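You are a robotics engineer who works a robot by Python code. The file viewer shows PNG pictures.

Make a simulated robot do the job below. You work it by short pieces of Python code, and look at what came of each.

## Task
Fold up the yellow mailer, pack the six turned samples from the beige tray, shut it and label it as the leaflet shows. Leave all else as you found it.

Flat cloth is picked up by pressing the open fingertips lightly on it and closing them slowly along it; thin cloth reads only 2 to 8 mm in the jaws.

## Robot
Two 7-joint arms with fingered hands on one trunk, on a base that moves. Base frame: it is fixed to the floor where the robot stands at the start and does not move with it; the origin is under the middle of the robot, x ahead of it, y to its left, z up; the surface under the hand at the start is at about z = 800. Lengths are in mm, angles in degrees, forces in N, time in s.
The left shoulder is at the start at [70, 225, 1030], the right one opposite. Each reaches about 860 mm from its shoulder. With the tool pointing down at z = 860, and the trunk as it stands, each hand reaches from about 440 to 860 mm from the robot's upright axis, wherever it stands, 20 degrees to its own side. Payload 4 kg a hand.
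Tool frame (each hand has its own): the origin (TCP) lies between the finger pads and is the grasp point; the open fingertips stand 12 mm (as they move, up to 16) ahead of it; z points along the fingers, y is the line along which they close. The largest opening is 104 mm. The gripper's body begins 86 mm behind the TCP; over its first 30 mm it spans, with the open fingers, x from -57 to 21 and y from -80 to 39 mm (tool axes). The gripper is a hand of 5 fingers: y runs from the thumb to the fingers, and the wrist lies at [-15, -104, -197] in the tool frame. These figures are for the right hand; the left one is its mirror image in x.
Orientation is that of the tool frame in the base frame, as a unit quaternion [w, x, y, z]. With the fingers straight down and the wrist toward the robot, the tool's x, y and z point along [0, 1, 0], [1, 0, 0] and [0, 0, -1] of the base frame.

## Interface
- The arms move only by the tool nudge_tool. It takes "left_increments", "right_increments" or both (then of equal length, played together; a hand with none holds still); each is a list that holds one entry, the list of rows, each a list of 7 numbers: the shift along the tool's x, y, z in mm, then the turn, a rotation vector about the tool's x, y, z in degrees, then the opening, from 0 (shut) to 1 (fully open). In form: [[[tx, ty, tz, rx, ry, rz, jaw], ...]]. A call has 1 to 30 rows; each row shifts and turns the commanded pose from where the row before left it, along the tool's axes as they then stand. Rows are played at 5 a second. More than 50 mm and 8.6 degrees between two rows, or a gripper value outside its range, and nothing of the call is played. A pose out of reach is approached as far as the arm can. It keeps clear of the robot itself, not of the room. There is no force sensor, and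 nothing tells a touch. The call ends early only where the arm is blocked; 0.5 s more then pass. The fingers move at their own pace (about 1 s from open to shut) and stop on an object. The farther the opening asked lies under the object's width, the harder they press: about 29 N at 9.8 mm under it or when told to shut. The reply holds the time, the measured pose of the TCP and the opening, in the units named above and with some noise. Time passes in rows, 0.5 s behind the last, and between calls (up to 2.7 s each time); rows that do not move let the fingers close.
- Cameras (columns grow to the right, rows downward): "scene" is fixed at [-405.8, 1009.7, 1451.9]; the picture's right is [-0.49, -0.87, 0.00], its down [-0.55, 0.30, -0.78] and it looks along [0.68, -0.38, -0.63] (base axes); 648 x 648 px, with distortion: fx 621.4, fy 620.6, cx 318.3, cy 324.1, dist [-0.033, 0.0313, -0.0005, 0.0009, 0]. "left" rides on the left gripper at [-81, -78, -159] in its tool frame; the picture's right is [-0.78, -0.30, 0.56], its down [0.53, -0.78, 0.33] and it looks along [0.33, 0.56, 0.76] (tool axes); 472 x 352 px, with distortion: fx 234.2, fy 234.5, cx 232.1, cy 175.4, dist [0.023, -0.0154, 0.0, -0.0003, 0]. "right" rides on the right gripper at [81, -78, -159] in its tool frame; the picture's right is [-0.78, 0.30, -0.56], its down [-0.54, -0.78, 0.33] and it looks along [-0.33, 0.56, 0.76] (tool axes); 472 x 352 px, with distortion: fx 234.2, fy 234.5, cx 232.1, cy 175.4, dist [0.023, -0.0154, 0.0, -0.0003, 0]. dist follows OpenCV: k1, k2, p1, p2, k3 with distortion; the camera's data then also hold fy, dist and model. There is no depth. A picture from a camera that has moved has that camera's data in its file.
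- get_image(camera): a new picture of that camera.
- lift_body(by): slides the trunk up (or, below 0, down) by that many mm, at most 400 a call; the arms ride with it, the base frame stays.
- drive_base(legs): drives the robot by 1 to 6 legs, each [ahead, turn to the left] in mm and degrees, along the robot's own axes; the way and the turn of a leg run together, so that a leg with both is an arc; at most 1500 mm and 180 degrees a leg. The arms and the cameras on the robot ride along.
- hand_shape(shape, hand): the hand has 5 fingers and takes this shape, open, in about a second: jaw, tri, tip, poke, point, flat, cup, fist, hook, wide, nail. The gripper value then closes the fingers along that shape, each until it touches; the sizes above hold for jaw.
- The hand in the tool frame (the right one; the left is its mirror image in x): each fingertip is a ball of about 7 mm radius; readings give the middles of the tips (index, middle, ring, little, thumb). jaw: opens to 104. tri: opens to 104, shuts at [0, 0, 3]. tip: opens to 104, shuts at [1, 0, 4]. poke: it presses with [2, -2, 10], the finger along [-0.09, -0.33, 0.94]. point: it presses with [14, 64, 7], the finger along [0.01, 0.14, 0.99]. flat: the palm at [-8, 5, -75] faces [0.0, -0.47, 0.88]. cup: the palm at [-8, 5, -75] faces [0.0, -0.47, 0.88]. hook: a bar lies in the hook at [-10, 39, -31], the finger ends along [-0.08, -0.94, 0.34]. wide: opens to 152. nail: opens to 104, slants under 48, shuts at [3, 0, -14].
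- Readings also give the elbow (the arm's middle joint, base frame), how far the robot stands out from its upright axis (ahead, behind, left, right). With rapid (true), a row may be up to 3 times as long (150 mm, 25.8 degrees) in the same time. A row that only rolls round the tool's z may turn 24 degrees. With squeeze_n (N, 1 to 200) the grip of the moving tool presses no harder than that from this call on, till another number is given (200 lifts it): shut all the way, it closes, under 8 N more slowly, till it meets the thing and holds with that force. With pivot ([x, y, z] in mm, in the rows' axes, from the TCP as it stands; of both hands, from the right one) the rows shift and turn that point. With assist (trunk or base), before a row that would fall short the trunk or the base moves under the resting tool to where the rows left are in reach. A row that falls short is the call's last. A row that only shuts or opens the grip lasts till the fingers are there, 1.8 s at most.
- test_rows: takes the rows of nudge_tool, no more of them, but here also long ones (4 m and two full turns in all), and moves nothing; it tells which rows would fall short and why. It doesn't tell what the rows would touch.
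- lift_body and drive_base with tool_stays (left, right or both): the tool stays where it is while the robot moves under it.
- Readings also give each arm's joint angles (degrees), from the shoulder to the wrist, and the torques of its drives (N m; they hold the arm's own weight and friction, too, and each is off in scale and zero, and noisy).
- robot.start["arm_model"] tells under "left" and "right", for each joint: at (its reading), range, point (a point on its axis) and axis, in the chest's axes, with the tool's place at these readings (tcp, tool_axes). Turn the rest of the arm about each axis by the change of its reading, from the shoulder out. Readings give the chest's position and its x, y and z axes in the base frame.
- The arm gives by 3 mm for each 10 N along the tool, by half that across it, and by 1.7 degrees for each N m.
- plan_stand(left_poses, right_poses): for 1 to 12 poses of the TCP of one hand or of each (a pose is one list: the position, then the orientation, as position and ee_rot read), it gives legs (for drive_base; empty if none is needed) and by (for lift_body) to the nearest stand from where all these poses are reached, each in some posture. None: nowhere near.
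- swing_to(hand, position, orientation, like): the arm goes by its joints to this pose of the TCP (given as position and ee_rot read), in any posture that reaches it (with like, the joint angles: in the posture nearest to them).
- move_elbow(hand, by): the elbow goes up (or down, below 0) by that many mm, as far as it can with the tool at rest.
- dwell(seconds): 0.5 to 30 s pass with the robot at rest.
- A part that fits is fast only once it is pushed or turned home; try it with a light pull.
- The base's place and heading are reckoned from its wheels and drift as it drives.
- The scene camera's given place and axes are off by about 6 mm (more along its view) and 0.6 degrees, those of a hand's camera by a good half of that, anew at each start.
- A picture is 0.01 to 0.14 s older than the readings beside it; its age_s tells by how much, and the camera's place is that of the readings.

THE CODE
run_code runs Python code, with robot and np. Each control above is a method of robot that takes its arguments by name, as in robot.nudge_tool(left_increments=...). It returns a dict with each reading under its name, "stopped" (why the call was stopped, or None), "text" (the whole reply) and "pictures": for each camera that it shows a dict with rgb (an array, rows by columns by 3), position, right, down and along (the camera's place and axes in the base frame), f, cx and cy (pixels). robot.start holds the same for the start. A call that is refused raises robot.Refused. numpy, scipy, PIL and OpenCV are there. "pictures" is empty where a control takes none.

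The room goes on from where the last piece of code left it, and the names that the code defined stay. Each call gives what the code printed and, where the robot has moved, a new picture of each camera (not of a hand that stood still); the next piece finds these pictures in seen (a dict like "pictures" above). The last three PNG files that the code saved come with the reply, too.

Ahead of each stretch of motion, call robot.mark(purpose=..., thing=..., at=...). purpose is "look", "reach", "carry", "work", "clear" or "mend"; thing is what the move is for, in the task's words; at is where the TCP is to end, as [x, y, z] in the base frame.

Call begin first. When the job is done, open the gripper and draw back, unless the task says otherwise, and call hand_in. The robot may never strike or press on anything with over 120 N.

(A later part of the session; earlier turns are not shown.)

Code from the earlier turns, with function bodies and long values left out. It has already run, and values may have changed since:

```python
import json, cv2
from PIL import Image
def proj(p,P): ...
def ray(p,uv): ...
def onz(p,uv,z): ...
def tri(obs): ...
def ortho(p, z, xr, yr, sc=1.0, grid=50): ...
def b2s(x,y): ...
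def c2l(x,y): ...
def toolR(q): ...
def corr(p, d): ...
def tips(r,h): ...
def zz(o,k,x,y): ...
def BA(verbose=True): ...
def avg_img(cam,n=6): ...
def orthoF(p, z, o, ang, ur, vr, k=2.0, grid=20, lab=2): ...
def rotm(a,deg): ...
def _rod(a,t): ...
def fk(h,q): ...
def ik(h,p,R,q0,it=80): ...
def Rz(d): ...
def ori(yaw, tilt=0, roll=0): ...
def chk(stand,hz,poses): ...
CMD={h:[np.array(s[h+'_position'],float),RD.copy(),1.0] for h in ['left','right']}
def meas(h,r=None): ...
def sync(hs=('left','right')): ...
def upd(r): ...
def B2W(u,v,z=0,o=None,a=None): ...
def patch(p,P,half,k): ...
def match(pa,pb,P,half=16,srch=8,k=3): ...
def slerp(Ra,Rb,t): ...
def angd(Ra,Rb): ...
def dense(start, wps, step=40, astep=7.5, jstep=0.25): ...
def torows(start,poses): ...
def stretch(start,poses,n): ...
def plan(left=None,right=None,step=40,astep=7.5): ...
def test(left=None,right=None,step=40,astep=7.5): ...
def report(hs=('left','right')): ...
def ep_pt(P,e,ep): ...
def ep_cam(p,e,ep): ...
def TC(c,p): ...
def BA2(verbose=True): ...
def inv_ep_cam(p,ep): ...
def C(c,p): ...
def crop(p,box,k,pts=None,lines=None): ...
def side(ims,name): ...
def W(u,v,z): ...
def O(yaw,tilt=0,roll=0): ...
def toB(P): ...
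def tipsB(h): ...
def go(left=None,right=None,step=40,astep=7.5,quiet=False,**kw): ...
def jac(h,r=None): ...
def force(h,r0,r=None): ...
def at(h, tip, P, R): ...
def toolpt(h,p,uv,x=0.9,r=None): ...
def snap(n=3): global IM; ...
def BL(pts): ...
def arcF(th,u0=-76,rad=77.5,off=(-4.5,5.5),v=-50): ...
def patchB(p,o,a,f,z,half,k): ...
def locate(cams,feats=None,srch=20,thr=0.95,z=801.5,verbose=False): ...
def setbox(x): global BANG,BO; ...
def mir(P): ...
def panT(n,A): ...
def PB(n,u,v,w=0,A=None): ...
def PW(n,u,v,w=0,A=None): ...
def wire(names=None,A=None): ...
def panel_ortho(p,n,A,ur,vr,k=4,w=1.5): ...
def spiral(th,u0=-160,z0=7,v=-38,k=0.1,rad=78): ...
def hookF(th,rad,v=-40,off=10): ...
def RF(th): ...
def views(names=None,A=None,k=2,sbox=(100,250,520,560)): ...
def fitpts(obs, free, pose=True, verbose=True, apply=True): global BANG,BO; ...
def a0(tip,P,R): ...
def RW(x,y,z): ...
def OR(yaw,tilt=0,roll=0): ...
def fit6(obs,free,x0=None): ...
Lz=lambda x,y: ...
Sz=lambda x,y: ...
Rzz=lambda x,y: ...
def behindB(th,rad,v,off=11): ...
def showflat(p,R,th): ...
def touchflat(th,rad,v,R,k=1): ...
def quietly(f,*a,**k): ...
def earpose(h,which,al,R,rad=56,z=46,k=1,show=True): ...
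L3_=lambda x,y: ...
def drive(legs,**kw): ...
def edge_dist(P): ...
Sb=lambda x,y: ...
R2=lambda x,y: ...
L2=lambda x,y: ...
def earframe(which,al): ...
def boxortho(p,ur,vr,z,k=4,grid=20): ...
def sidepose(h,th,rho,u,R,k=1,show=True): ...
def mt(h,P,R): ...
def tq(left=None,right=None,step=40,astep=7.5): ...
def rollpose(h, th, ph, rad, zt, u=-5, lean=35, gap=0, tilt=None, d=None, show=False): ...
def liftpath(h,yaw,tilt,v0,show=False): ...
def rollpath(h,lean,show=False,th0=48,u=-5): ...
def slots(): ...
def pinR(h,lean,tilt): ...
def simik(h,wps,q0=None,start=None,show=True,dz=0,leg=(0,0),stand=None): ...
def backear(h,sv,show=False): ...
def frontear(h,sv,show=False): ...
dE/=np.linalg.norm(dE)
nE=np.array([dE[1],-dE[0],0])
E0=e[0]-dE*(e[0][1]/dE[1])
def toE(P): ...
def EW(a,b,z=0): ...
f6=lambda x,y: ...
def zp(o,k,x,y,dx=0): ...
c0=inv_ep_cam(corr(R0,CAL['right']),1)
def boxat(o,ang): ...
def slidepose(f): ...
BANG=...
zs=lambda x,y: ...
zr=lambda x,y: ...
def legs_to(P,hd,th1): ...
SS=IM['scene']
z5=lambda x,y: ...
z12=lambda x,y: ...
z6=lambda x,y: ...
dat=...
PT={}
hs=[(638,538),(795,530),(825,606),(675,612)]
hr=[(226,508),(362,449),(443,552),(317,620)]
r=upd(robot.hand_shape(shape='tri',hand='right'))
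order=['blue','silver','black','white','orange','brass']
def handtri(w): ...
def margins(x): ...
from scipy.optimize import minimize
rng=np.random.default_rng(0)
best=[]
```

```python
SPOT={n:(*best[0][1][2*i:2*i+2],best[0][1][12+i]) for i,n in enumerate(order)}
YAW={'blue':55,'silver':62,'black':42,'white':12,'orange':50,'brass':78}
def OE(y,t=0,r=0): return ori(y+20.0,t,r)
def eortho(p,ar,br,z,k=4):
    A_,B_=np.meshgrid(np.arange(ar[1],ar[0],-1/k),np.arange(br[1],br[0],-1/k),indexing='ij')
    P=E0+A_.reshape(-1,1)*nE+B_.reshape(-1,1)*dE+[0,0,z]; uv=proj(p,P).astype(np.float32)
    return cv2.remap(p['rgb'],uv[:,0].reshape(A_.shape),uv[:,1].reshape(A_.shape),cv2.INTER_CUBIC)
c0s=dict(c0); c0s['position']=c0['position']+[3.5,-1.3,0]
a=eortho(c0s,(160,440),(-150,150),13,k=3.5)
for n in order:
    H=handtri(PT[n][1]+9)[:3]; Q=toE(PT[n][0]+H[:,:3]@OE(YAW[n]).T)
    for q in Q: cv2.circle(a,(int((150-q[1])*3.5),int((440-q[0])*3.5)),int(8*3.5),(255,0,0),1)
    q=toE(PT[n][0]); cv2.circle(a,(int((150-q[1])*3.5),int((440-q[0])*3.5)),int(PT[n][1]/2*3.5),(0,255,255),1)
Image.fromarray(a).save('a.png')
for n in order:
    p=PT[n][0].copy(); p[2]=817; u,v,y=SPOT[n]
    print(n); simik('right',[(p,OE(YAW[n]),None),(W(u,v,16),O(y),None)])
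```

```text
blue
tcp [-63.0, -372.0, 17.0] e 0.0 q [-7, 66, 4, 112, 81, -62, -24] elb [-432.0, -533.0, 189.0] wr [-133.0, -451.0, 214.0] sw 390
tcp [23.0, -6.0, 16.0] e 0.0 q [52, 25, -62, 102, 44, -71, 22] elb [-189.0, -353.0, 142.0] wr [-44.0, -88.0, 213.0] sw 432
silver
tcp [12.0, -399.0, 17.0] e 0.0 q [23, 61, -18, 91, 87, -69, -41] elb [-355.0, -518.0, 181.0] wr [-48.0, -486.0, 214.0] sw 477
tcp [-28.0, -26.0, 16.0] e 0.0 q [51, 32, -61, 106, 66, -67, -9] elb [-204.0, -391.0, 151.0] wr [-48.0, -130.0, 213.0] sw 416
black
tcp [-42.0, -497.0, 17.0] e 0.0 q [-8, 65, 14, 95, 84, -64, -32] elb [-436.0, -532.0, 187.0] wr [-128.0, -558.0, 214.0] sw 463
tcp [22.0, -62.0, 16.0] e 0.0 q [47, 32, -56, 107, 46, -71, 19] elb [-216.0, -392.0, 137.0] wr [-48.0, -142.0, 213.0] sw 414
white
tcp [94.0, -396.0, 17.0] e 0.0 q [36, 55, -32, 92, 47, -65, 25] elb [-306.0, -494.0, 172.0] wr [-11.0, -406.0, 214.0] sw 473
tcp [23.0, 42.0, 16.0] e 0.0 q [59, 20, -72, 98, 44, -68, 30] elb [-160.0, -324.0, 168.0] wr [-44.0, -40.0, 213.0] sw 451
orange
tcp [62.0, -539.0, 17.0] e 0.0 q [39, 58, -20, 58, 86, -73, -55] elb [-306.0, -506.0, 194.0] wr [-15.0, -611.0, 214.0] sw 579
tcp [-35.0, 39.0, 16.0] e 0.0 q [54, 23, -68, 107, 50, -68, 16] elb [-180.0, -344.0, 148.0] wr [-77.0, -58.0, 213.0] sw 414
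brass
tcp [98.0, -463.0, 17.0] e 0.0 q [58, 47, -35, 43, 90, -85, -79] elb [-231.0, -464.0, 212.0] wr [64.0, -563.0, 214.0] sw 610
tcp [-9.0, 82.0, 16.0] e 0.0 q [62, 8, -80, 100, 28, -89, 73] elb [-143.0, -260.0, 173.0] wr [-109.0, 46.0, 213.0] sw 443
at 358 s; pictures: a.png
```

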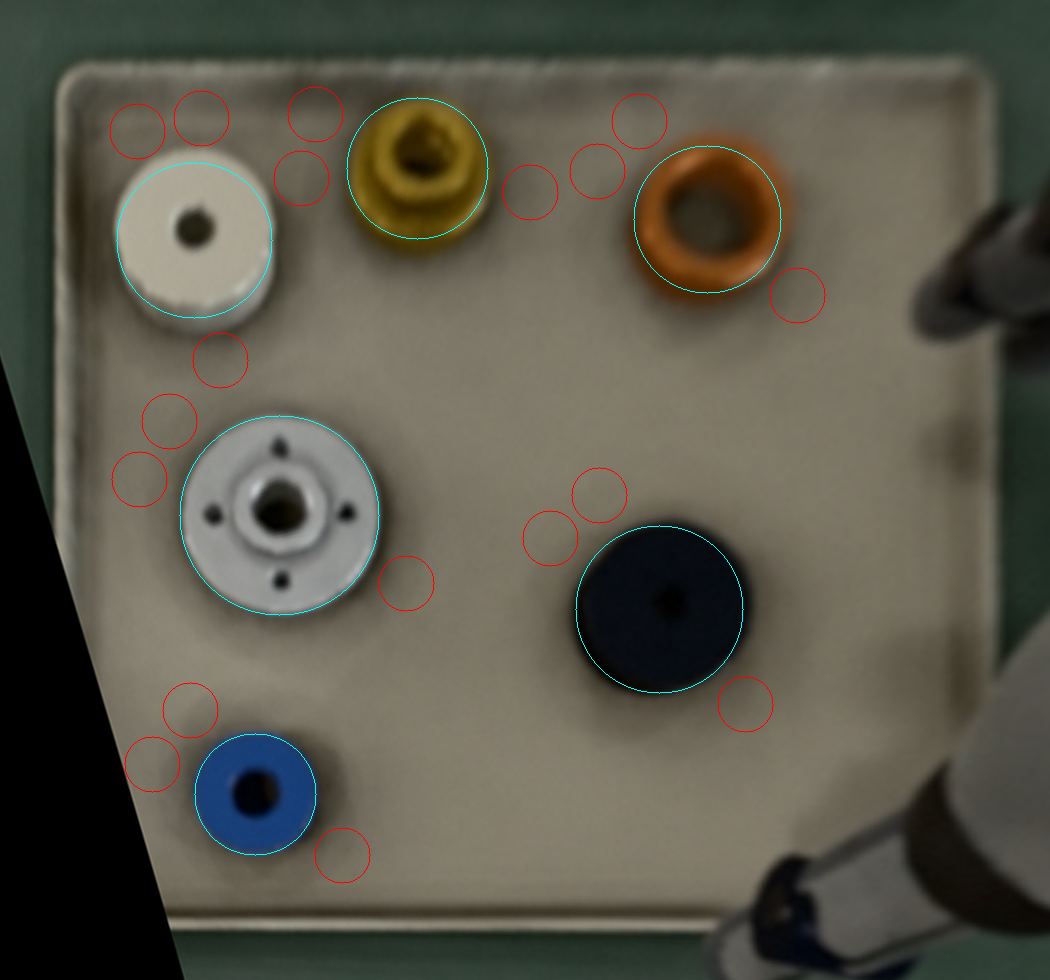

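```python
def curve(h,pts,R1=None,j1=None,vmax=46,rad=45,rspan=(0.0,0.85),jspan=(0.0,0.7),ease=(14,9),astep=8.0):
    # polyline with rounded corners, eased at both ends; turn and opening are spread over the way
    p0,R0,j0=CMD[h]; P=[np.array(p0,float)]+[np.array(p,float) for p in pts]; Q=[P[0]]
    for i in range(1,len(P)-1):
        a=P[i-1]-P[i]; b=P[i+1]-P[i]; la,lb=np.linalg.norm(a),np.linalg.norm(b)
        ra=min(rad,la*(0.5 if i>1 else 0.7)); rb=min(rad,lb*(0.5 if i<len(P)-2 else 0.7))
        A_=P[i]+a/la*ra; B_=P[i]+b/lb*rb
        Q+=[(1-t)**2*A_+2*t*(1-t)*P[i]+t*t*B_ for t in np.linspace(0,1,12)]
    Q=np.array(Q+[P[-1]]); s=np.r_[0,np.cumsum(np.linalg.norm(np.diff(Q,axis=0),axis=1))]; L=s[-1]
    R1=R0 if R1 is None else R1; j1=j0 if j1 is None else j1; ang=angd(R0,R1)
    for n in range(2,80):
        k=np.arange(n); w=np.minimum(np.minimum(ease[0]*1.7**k,ease[1]*1.7**k[::-1]),vmax)
        if w.sum()<L: continue
        t=np.cumsum(w)/w.sum(); tk=(k+1)/n
        fr=np.clip((tk-rspan[0])/(rspan[1]-rspan[0]),0,1)
        if ang*np.diff(np.r_[0,fr]).max()<=astep: break
    fj=np.clip((tk-jspan[0])/(jspan[1]-jspan[0]),0,1)
    return [(np.array([np.interp(ti*L,s,Q[:,c]) for c in range(3)]),slerp(R0,R1,f),j0+(j1-j0)*g) for ti,f,g in zip(t,fr,fj)]
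def gor(left=None,right=None,**kw): return go(left=left,right=right,step=49.5,astep=8.5,**kw)
def pickpose(n,z=817,t=0):
    p=PT[n][0].copy(); p[2]=z; return p,OE(YAW[n],t),(PT[n][1]+10)/104
p,R,j=pickpose('blue')
w=curve('right',[p+[0,0,55],p],R,j)
robot.mark(purpose='reach',thing='blue turned sample',at=p.round().tolist())
gor(right=w)
print(tipsB('right').round(1)); I1=C('right',avg_img('right',2))
go(right=[(None,None,0.0)],squeeze_n=14)
print(tipsB('right').round(1),toB(PT['blue'][0]))
snap(2)
side([crop(I1,(120,110,330,330),3),crop(IM['right'],(120,110,330,330),3),crop(IM['scene'],(450,150,560,260),6)],'a.png')
```

```text
right box [ -63.  -373.4   17.1] err [ 0.1 -1.5  0.1] [-0.3 -0.2 -0.1] w 40.3 q [-3, 50, 12, 112, 72, -78, -28] tq [6.1, 10.83, 7.37, 3.88, 0.44, 0.63, -0.21]
[[ -46.5 -349.9   13.6]
 [ -36.5 -362.6   13.9]
 [ -52.3 -396.8   73.1]
 [ -46.2 -405.9   79.6]
 [ -82.5 -390.6   13.8]]
right box [ -63.  -373.3   17. ] err [ 0.1 -1.4  0. ] [-0.3 -0.2 -0.2] w 26.1 q [-3, 50, 12, 112, 72, -78, -28] tq [6.2, 11.24, 7.52, 4.08, 0.53, 0.57, -0.21]
[[ -52.3 -354.7   12.1]
 [ -41.1 -365.7   12.9]
 [ -53.1 -396.4   78.6]
 [ -45.3 -404.    84.1]
 [ -78.9 -386.1   13.9]] [ -63.07768639 -371.87476201   18.66584368]
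at 362 s; pictures: scene, right, a.png
```

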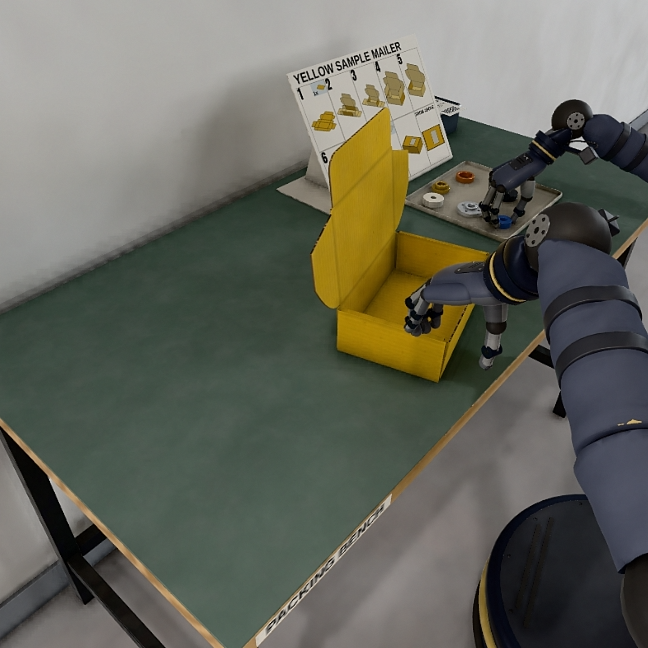

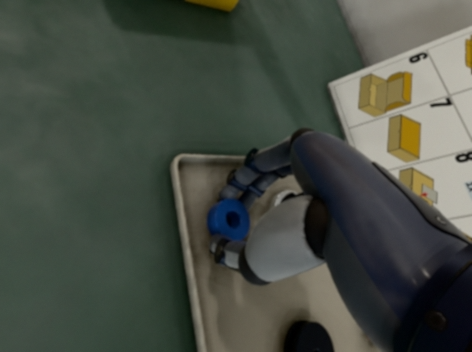

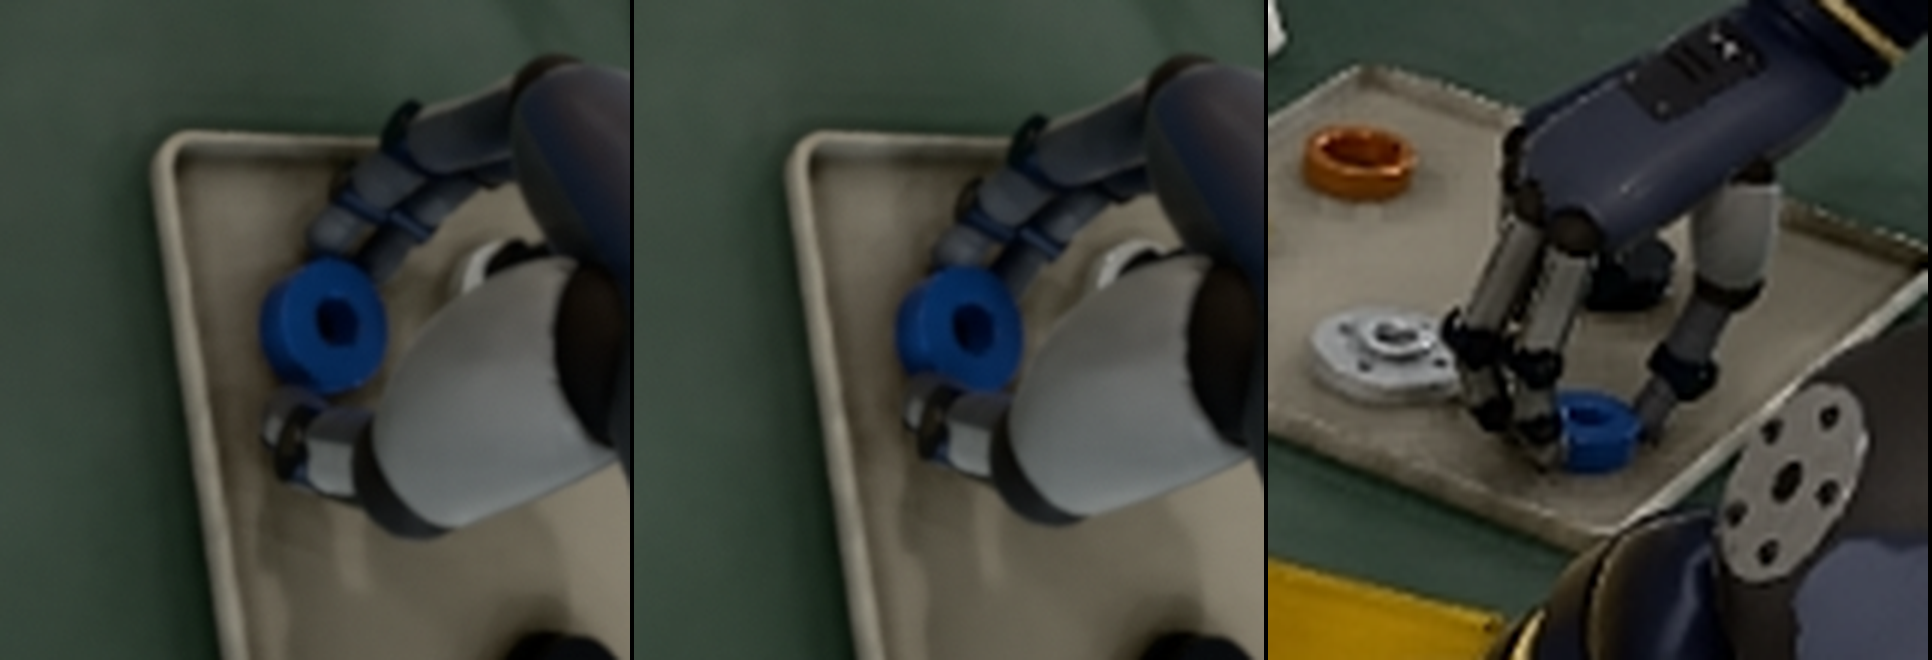

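```python
def carry(n,z=15.8,t=0,left=None):
    u,v,y=SPOT[n]; p=CMD['right'][0]; b=toB(p)
    pts=[p+[0,0,70]]
    if b[0]>10: pts.append(W(8,-285,112))
    pts+=[W(min(u,10),-190,120),W(u,v,120),W(u,v,z)]
    w=curve('right',pts,O(y,t),rspan=(0.1,0.8),rad=40)
    robot.mark(purpose='carry',thing=n+' turned sample',at=pts[-1].round().tolist())
    Bx=np.array([toB(q[0]) for q in w]); print(len(w),'rows; lowest over the wall',Bx[(Bx[:,1]>-185)&(Bx[:,1]<-80),2].min().round())
    return gor(right=w,left=left)
carry('blue')
print(tipsB('right').round(1))
snap(2)
side([crop(IM['right'],(60,60,360,330),2.5),crop(IM['left'],(200,0,472,220),3)],'a.png')
```

```text
15 rows; lowest over the wall 120.0
right box [23.6 -7.7 15.4] err [ 0.7 -1.6 -0.4] [ 0.  -0.2 -0.3] w 26.1 q [39, 16, -44, 103, 35, -81, 10] tq [12.61, -0.07, 6.63, 5.18, 0.18, 0.48, -0.19]
[[ 31.7  12.6  10.9]
 [ 46.1  -0.7  12.1]
 [ 37.1 -29.4  80.5]
 [ 44.2 -38.6  86.2]
 [  8.3 -21.3  12.3]]
at 365 s; pictures: scene, right, a.png
```

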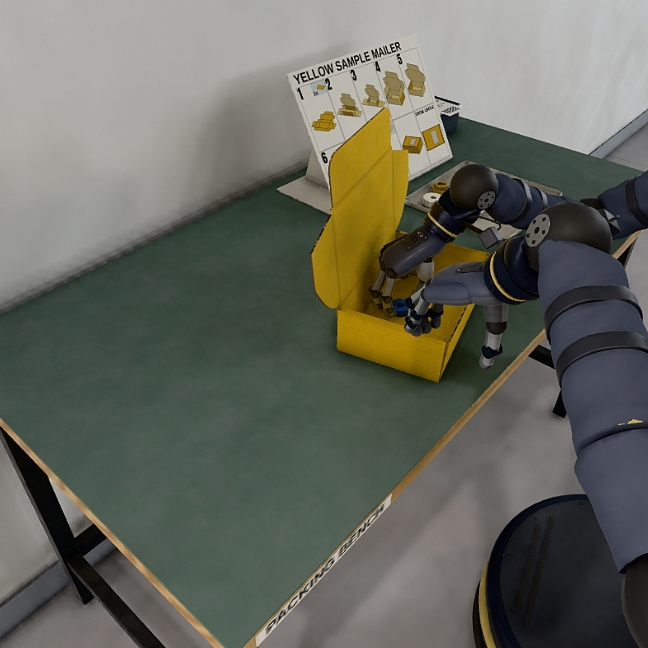

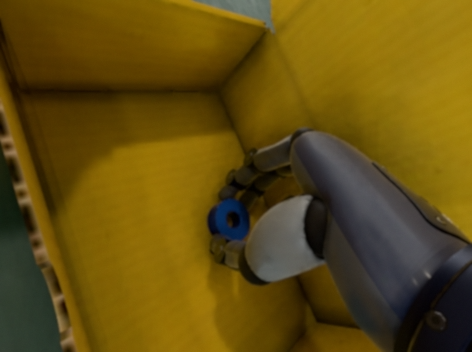

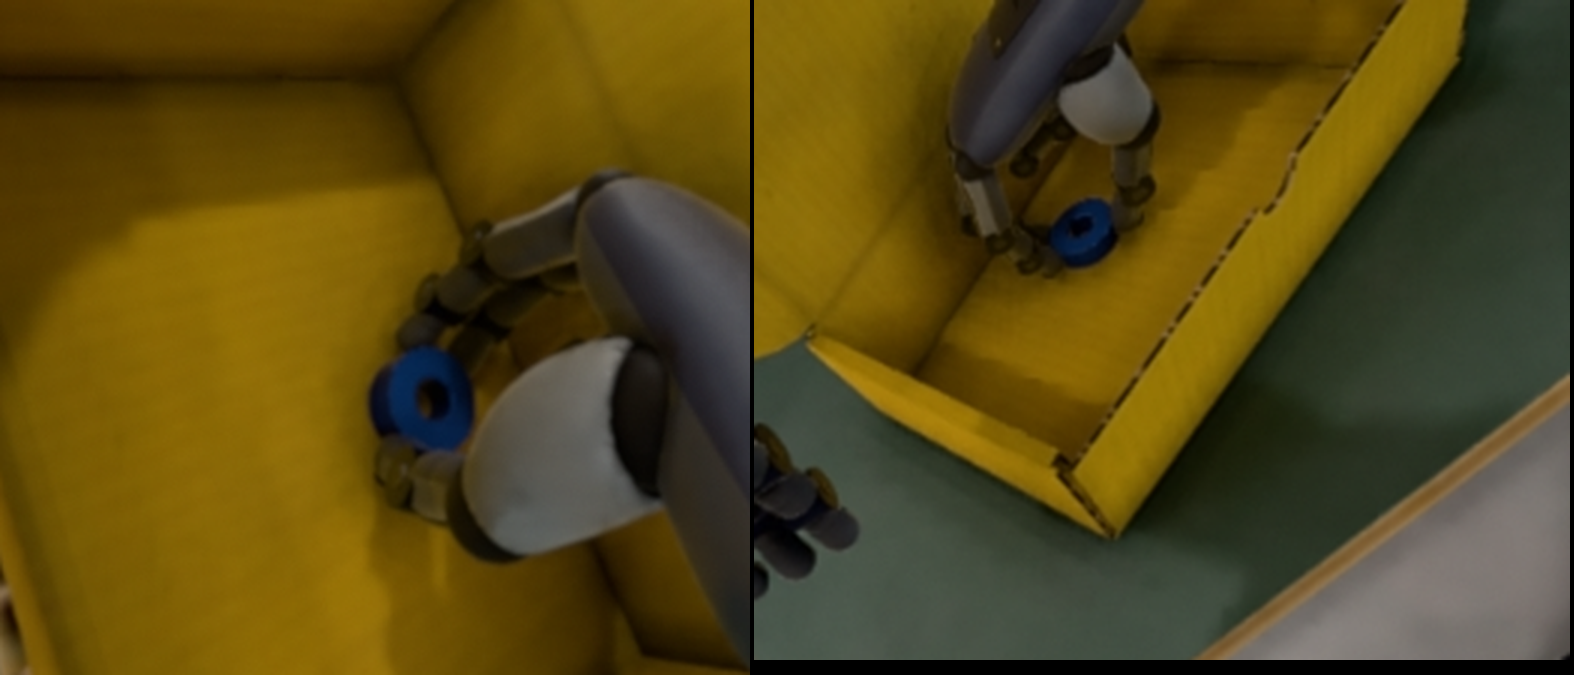

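```python
def release(n):
    robot.mark(purpose='clear',thing=n+' turned sample',at=CMD['right'][0].round().tolist())
    go(right=[(None,None,(PT[n][1]+8)/104)],quiet=True)
def fetch(n,z=817,t=0,left=None):
    p,R,j=pickpose(n,z,t); b0=toB(CMD['right'][0]); b=toB(p)
    pts=[W(b0[0],b0[1],118),W(min(b0[0],5),-200,118)]
    if b[0]>10: pts.append(W(5,-290,108))
    pts+=[p+[0,0,65],p]
    w=curve('right',pts,R,j,rspan=(0.22,0.88),jspan=(0.3,0.7),rad=40,ease=(16,8))
    Bx=np.array([toB(q[0]) for q in w]); print(len(w),'rows; lowest over the wall',Bx[(Bx[:,1]>-185)&(Bx[:,1]<-80),2].min().round())
    robot.mark(purpose='reach',thing=n+' turned sample',at=p.round().tolist())
    r=gor(right=w,left=left)
    global I1
    I1=C('right',avg_img('right',1)); return r
def grip(sq=14):
    go(right=[(None,None,0.0)],squeeze_n=sq); print(tipsB('right')[[0,1,4]].round(1))
    snap(1); side([crop(I1,(120,110,330,330),3),crop(IM['right'],(120,110,330,330),3),crop(IM['scene'],(410,130,560,260),5)],'a.png')
release('blue'); fetch('silver',815.5,1.0); grip()
```

```text
15 rows; lowest over the wall 118.0
right box [  11.9 -401.4   16.5] err [-0.3 -2.4  1. ] [-0.2 -0.2  0.1] w 66.4 q [18, 51, -2, 91, 77, -80, -43] tq [9.58, 11.12, 7.64, 4.37, 0.6, 0.46, -0.14]
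right box [  11.7 -401.3   16.8] err [-0.5 -2.3  1.3] [-0.3 -0.1  0.1] w 48.7 q [18, 51, -2, 91, 77, -80, -43] tq [9.43, 11.19, 7.62, 4.13, 0.63, 0.49, -0.2]
[[  26.8 -373.2   13.1]
 [  40.2 -383.7   14. ]
 [ -11.7 -425.1   13.3]]
at 372 s; pictures: scene, right
```

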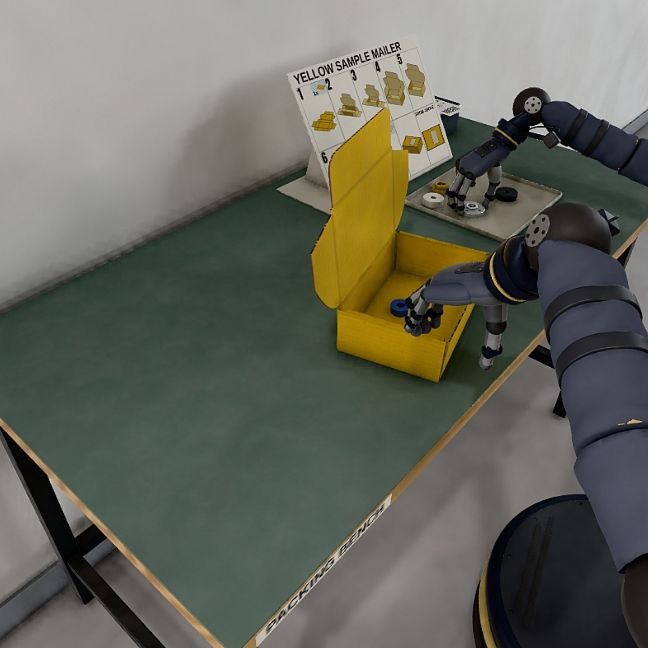

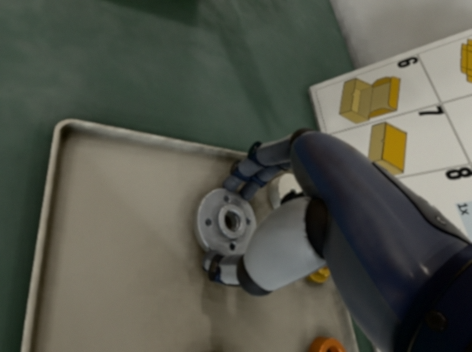

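```python
carry('silver',15.0,1.0)
print(tipsB('right')[[0,1,4]].round(1))
snap(1)
side([crop(IM['right'],(60,60,360,330),2.5),crop(IM['left'],(200,0,472,220),3)],'a.png')
```

```text
15 rows; lowest over the wall 120.0
right box [-26.8 -28.   15.8] err [ 1.2 -1.7  0.8] [-0.1  0.2 -0.1] w 48.3 q [36, 22, -41, 107, 56, -81, -18] tq [12.47, 0.39, 6.08, 4.19, 0.22, 0.51, -0.2]
[[-25.6   3.8  12.1]
 [ -7.6  -0.9  12. ]
 [-38.6 -59.2  12.3]]
at 375 s; pictures: scene, right, a.png
```

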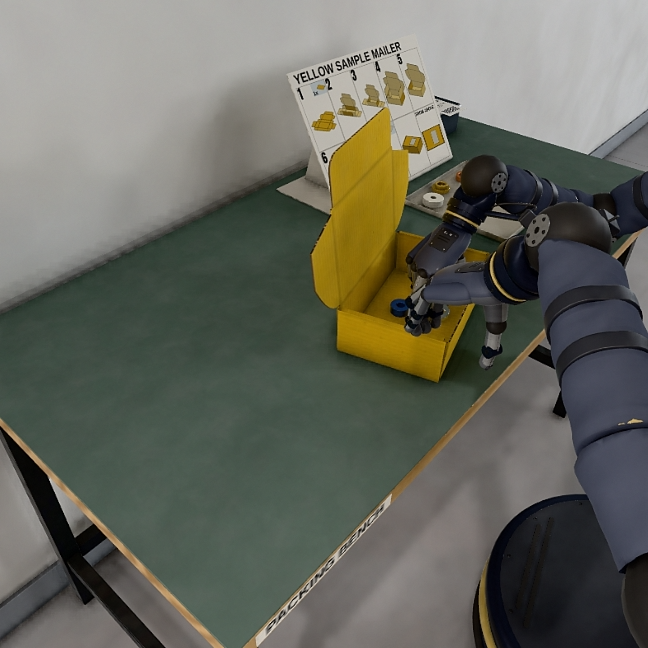

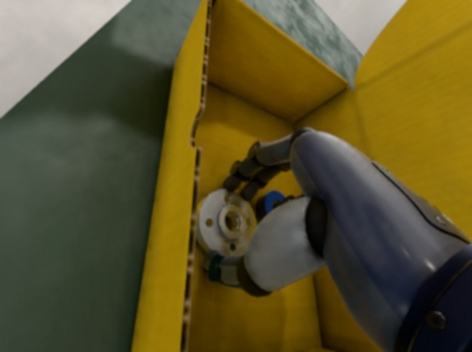

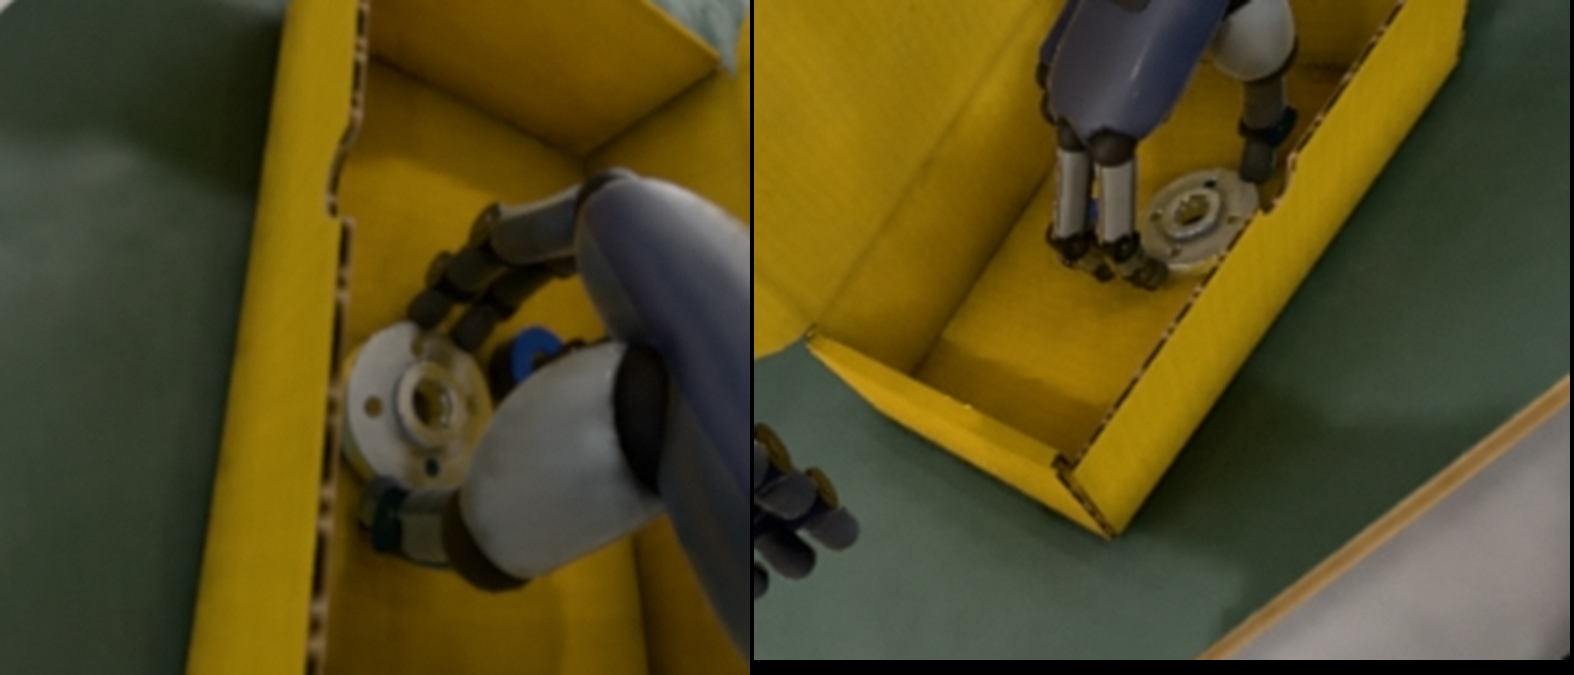

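```python
for n in ['black','white','orange','brass']: PT[n][0]=PT[n][0]+Rz(BANG)@[0,1.5,0]
release('silver'); fetch('black',816); grip()
side([crop(I1,(120,110,330,330),3),crop(IM['right'],(120,110,330,330),3),crop(IM['scene'],(410,130,560,260),5)],'a.png')
```

```text
17 rows; lowest over the wall 118.0
right box [ -41.2 -497.4   17.8] err [ 0.5 -1.9  1.8] [ 0.   0.2 -0.1] w 58.9 q [-2, 54, 20, 95, 74, -76, -34] tq [6.09, 14.05, 7.96, 4.24, 0.5, 0.59, -0.22]
right box [ -42.1 -496.8   17.1] err [-0.4 -1.3  1.1] [ 0.   0.2 -0.1] w 40.7 q [-2, 54, 20, 95, 74, -76, -34] tq [6.5, 13.97, 8.12, 4.12, 0.63, 0.7, -0.22]
[[ -23.3 -477.6   12.9]
 [ -14.4 -491.5   13.2]
 [ -67.6 -509.2   14.7]]
at 381 s; pictures: scene, right
```

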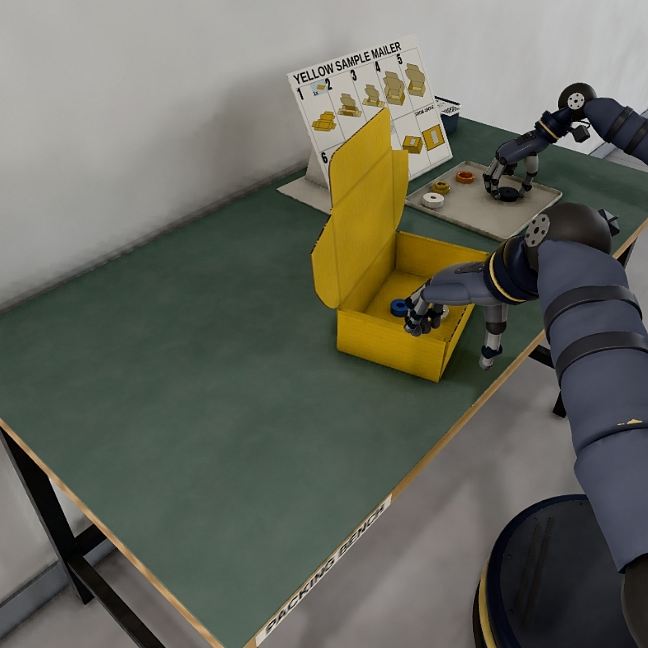

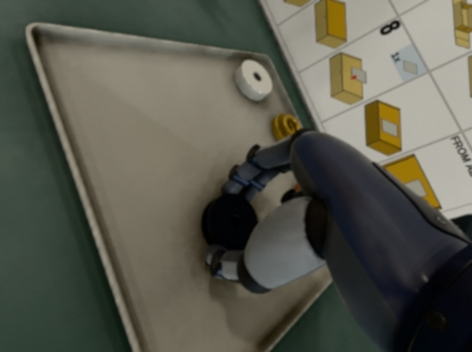

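```python
KEEP={'black':IM['right']}
for n in ['black','white','orange','brass']: SPOT[n]=(SPOT[n][0]-1,SPOT[n][1]+1.5,SPOT[n][2])
r=carry('black',15.3); I2=C('right',avg_img('right',1))
if abs(r['right_gripper_width']-40.7)<2.5:
    release('black'); fetch('white',816); grip()
    KEEP['white']=IM['right']
    side([crop(I2,(90,90,330,330),2.5),crop(IM['right'],(120,110,330,330),2.7),crop(IM['scene'],(400,130,520,250),5)],'a.png')
```

```text
17 rows; lowest over the wall 120.0
right box [ 21.7 -61.6  16.7] err [ 1.1 -0.7  1.4] [-0.1 -0.3 -0.1] w 0.0 q [37, 24, -41, 107, 39, -80, 9] tq [12.46, 0.76, 6.83, 4.77, 0.04, 0.62, -0.2]
at 385 s; pictures: scene, right
```

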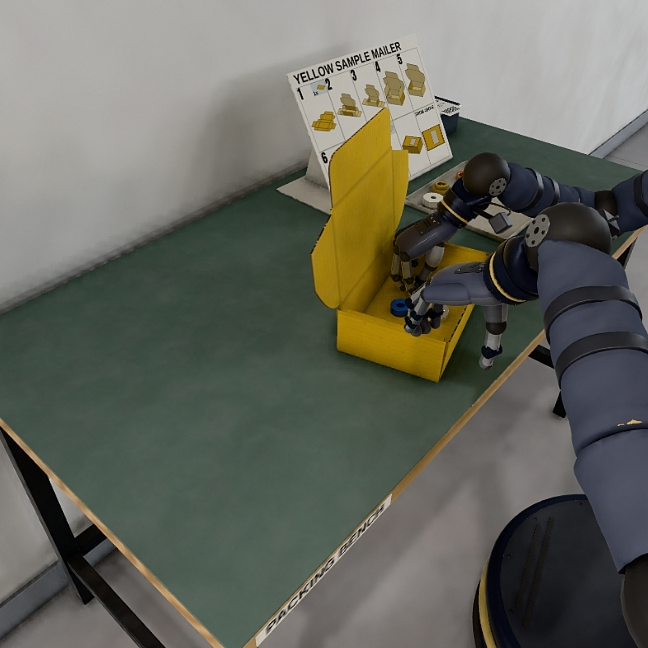

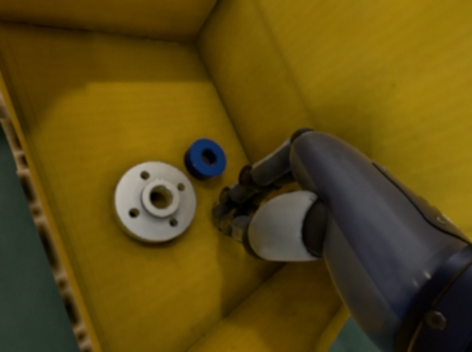

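```python
snap(3)
side([crop(IM['scene'],(380,120,648,400),3.5),crop(IM['left'],(0,0,472,352),2)],'a.png')
side([crop(I1,(150,130,310,310),4),crop(KEEP['black'],(150,130,310,310),4)],'b.png')
```

```text
at 385 s; pictures: a.png, b.png
```

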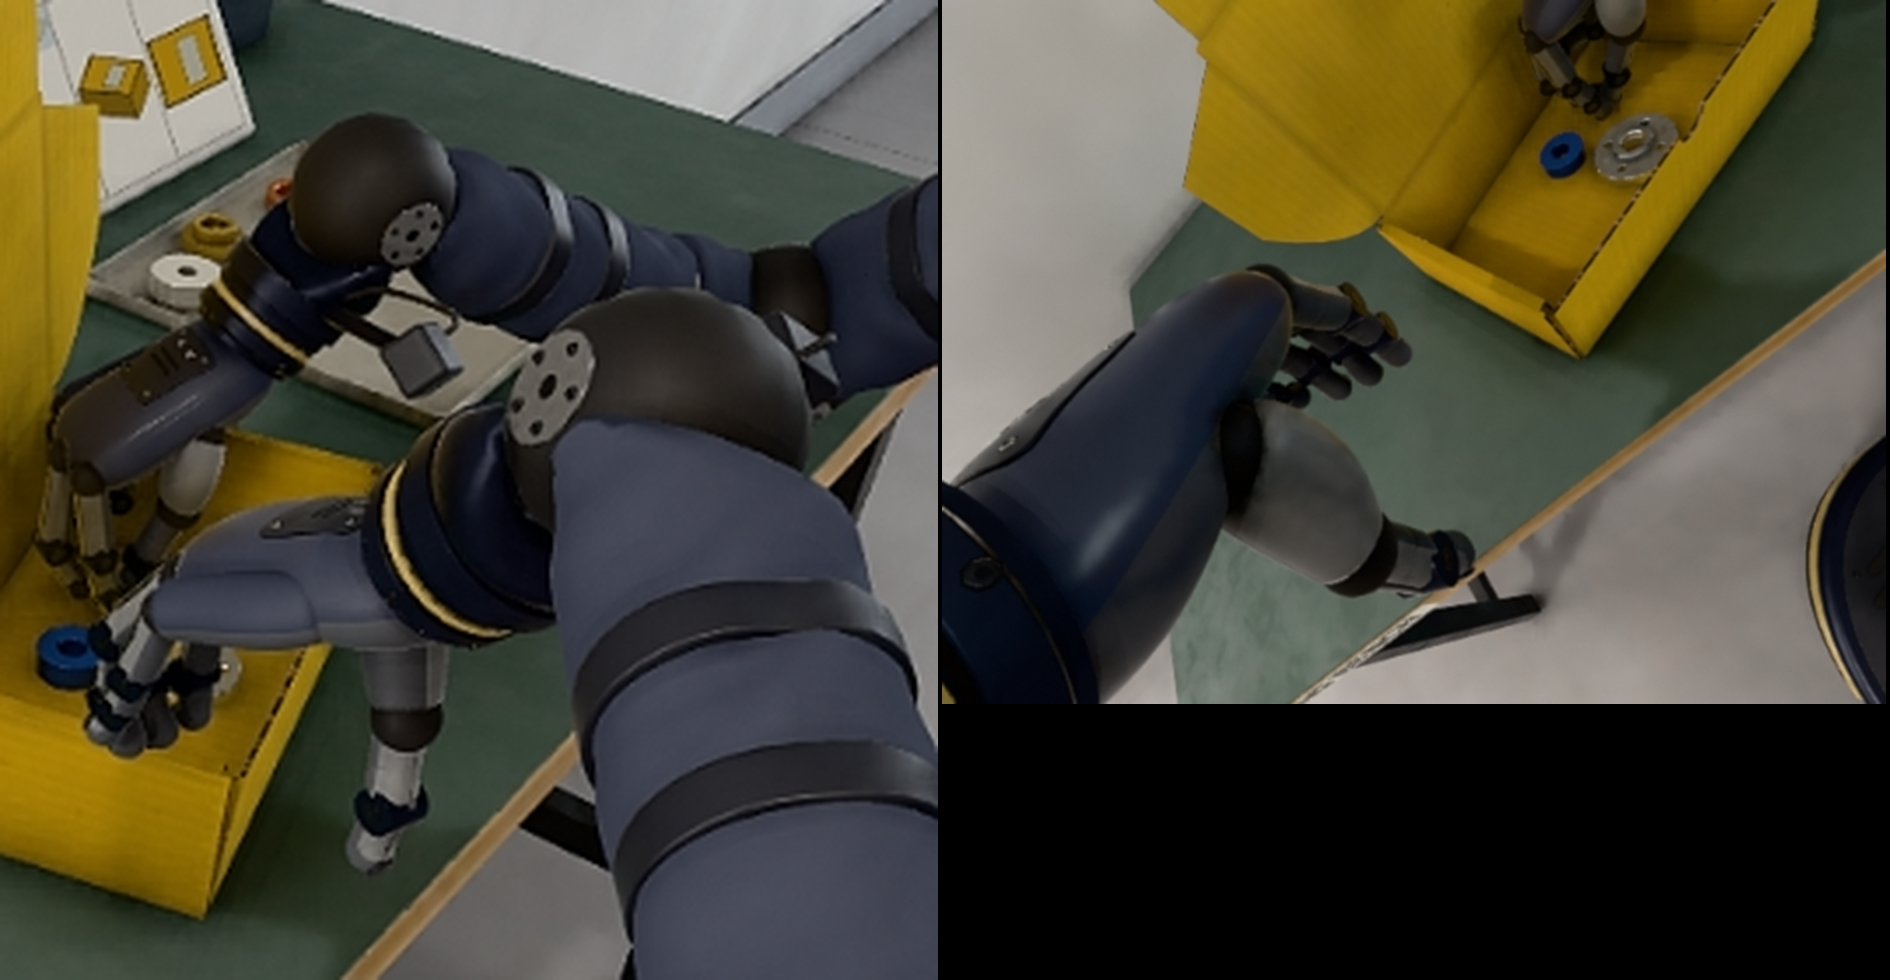

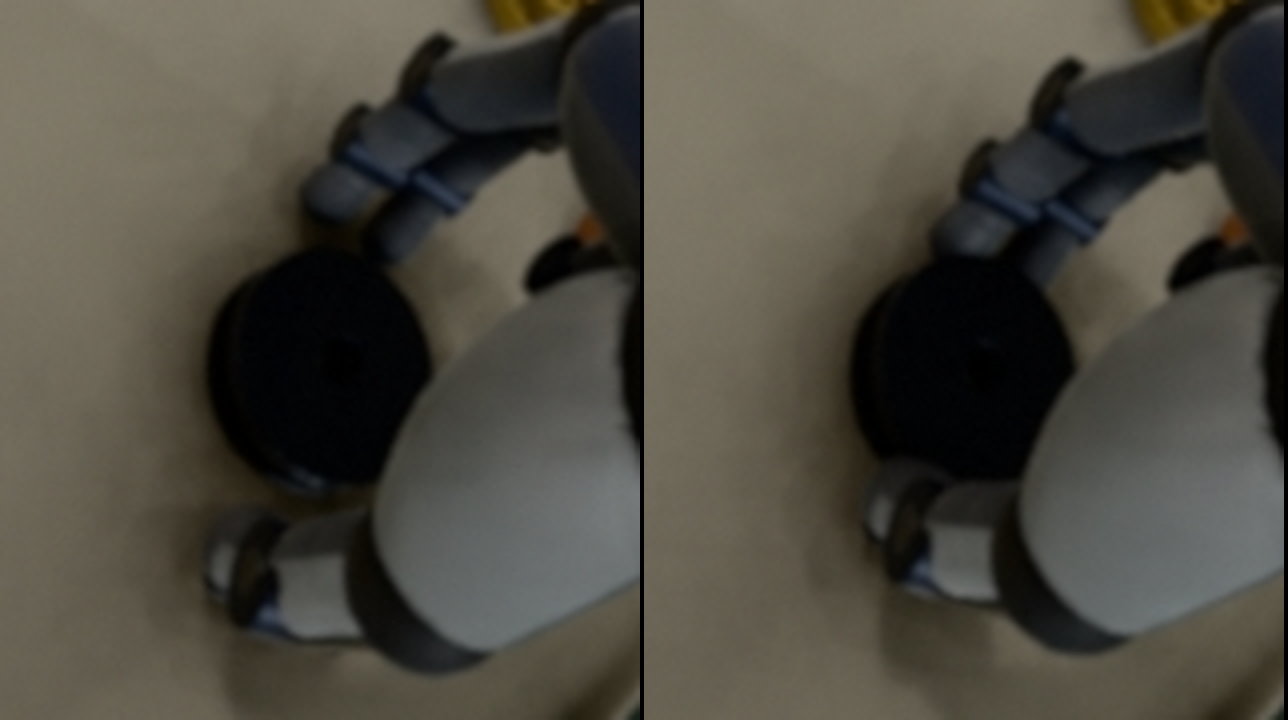

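```python
b0=toB(CMD['right'][0]); p=W(-50,-440,112)
w=curve('right',[W(b0[0],b0[1],118),W(0,-200,118),p],OE(42),0.62,rspan=(0.25,0.9),jspan=(0.3,0.8),rad=40,ease=(16,16))
robot.mark(purpose='mend',thing='black turned sample',at=p.round().tolist())
gor(right=w)
snap(3)
side([crop(IM['scene'],(380,120,600,300),4),crop(IM['right'],(0,0,472,352),2)],'a.png')
```

```text
right box [ -48.7 -441.7  113.4] err [ 1.3 -1.7  1.4] [-0.  -0.2  0.1] w 62.8 q [2, 60, 21, 109, 77, -84, -17] tq [6.09, 13.87, 8.32, 2.42, 0.4, 0.54, -0.26]
at 388 s; pictures: scene, right, a.png
```

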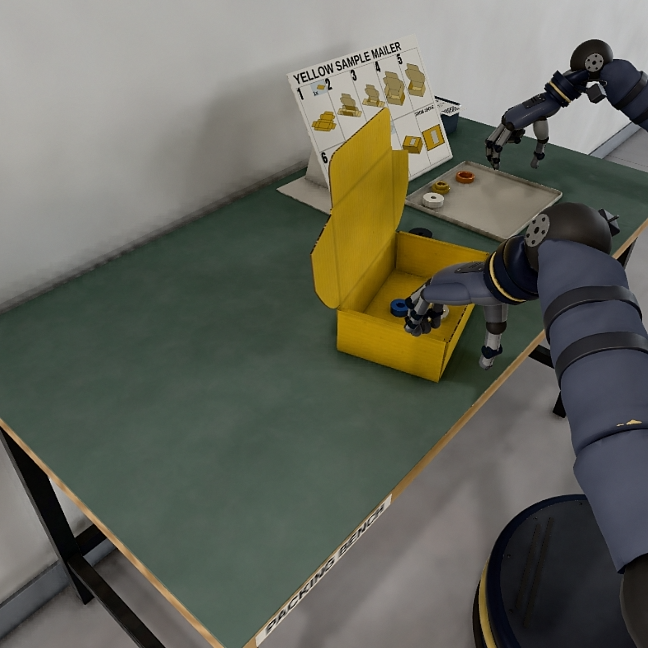

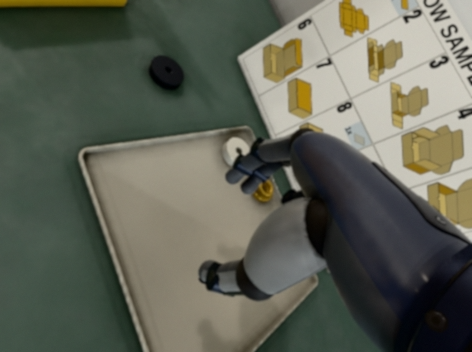

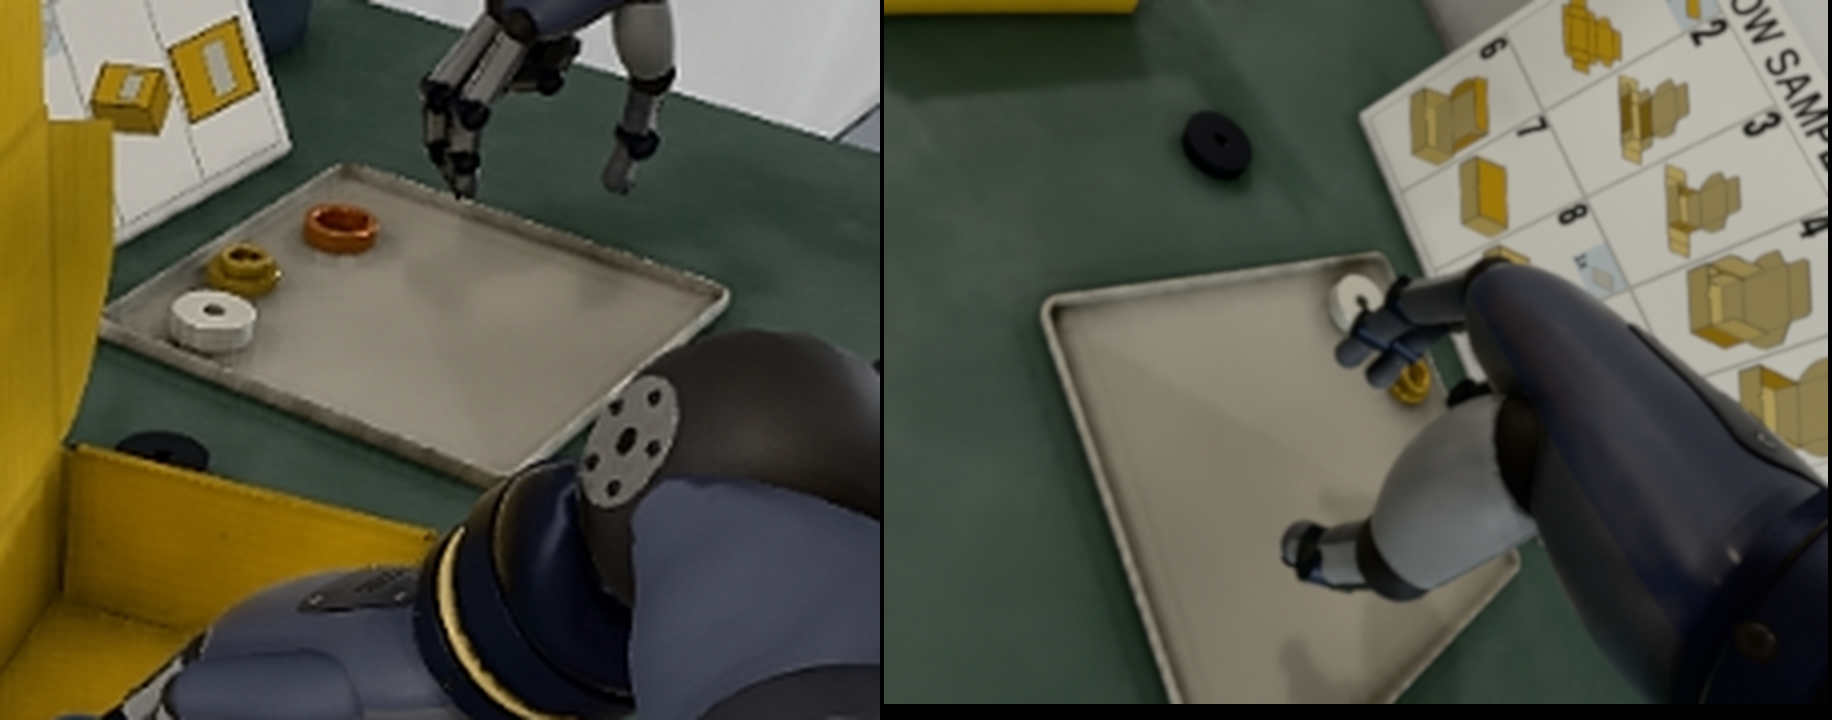

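```python
def tcp_of(pic,h='right'):
    # tool pose from a (corrected) hand picture is not stored; use the commanded pick pose
    pass
X=onz(KEEP['black'],[zp((150,130),4,985-644,362)],819.7)[0]; Rk=OE(42); pk=W(-42.1,-496.8,17.1)
print('pulley top centre in tool frame',(Rk.T@(X-pk)).round(1))
X=onz(I1,[zp((150,130),4,343,362)],819.7)[0]; print('before closing',(Rk.T@(X-W(-41.2,-497.4,17.8))).round(1))
def bright(a,g=2.5): return np.clip(255*(a/255.)**(1/g),0,255).astype(np.uint8)
side([bright(crop(IM['right'],(140,45,200,105),10)),bright(crop(KEEP['black'],(185,170,275,270),6)),bright(crop(SS,(490,180,525,210),20))],'a.png')
```

```text
pulley top centre in tool frame [-2.4  1.8 -2.6]
before closing [-2.   1.8 -1.9]
at 388 s; pictures: a.png
```

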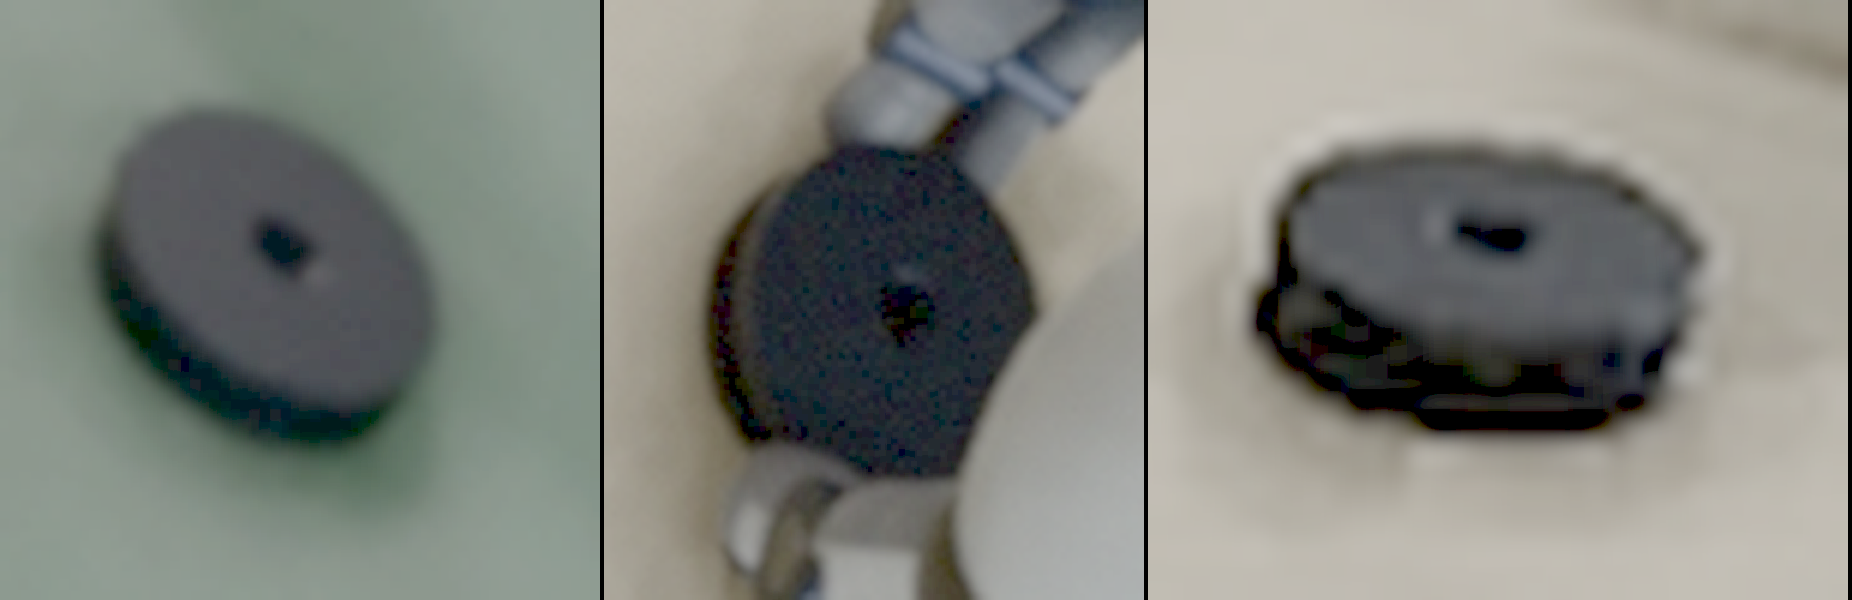

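```python
X=onz(IM['right'],[zp((140,45),10,282,247)],815)[0]; print(toB(X),toE(X))
PT['black'][0]=X+Rz(BANG)@[-0.5,1.5,0]; YAW['black']=38
p,R,j=pickpose('black',811,1.0)
w=curve('right',[p+[0,0,62]+Rz(BANG)@[-8,-10,0],p+[0,0,35],p],R,j,ease=(16,8))
robot.mark(purpose='mend',thing='black turned sample',at=p.round().tolist())
gor(right=w)
I1=C('right',avg_img('right',3))
print(tipsB('right')[[0,1,4]].round(1))
def intool(pic,uv,z,h='right'):
    p,R=meas(h); return R.T@(onz(pic,[uv],z)[0]-p)
p_,R_=meas('right')
ring=[[p_+R_@[PT['black'][1]/2*np.cos(t),PT['black'][1]/2*np.sin(t),0]+[0,0,815-p_[2]] for t in np.linspace(0,2*np.pi,25)]]
side([bright(crop(I1,(175,160,285,290),7,pts=[[*p_[:2],815]],lines=ring),1.8)],'a.png')
```

```text
[  70.41107481 -248.3382217    15.        ] [309.77228351 230.84526995  15.        ]
right box [  68.9 -248.9   12. ] err [-1.1 -2.1  1. ] [0.1 0.1 0.2] w 58.9 q [29, 38, -23, 102, 45, -75, 4] tq [11.45, 6.61, 7.03, 4.55, 0.14, 0.43, -0.22]
[[  99.7 -226.3    9.1]
 [ 106.3 -241.9    8.7]
 [  34.6 -263.5    8.8]]
at 391 s; pictures: scene, right, a.png
```

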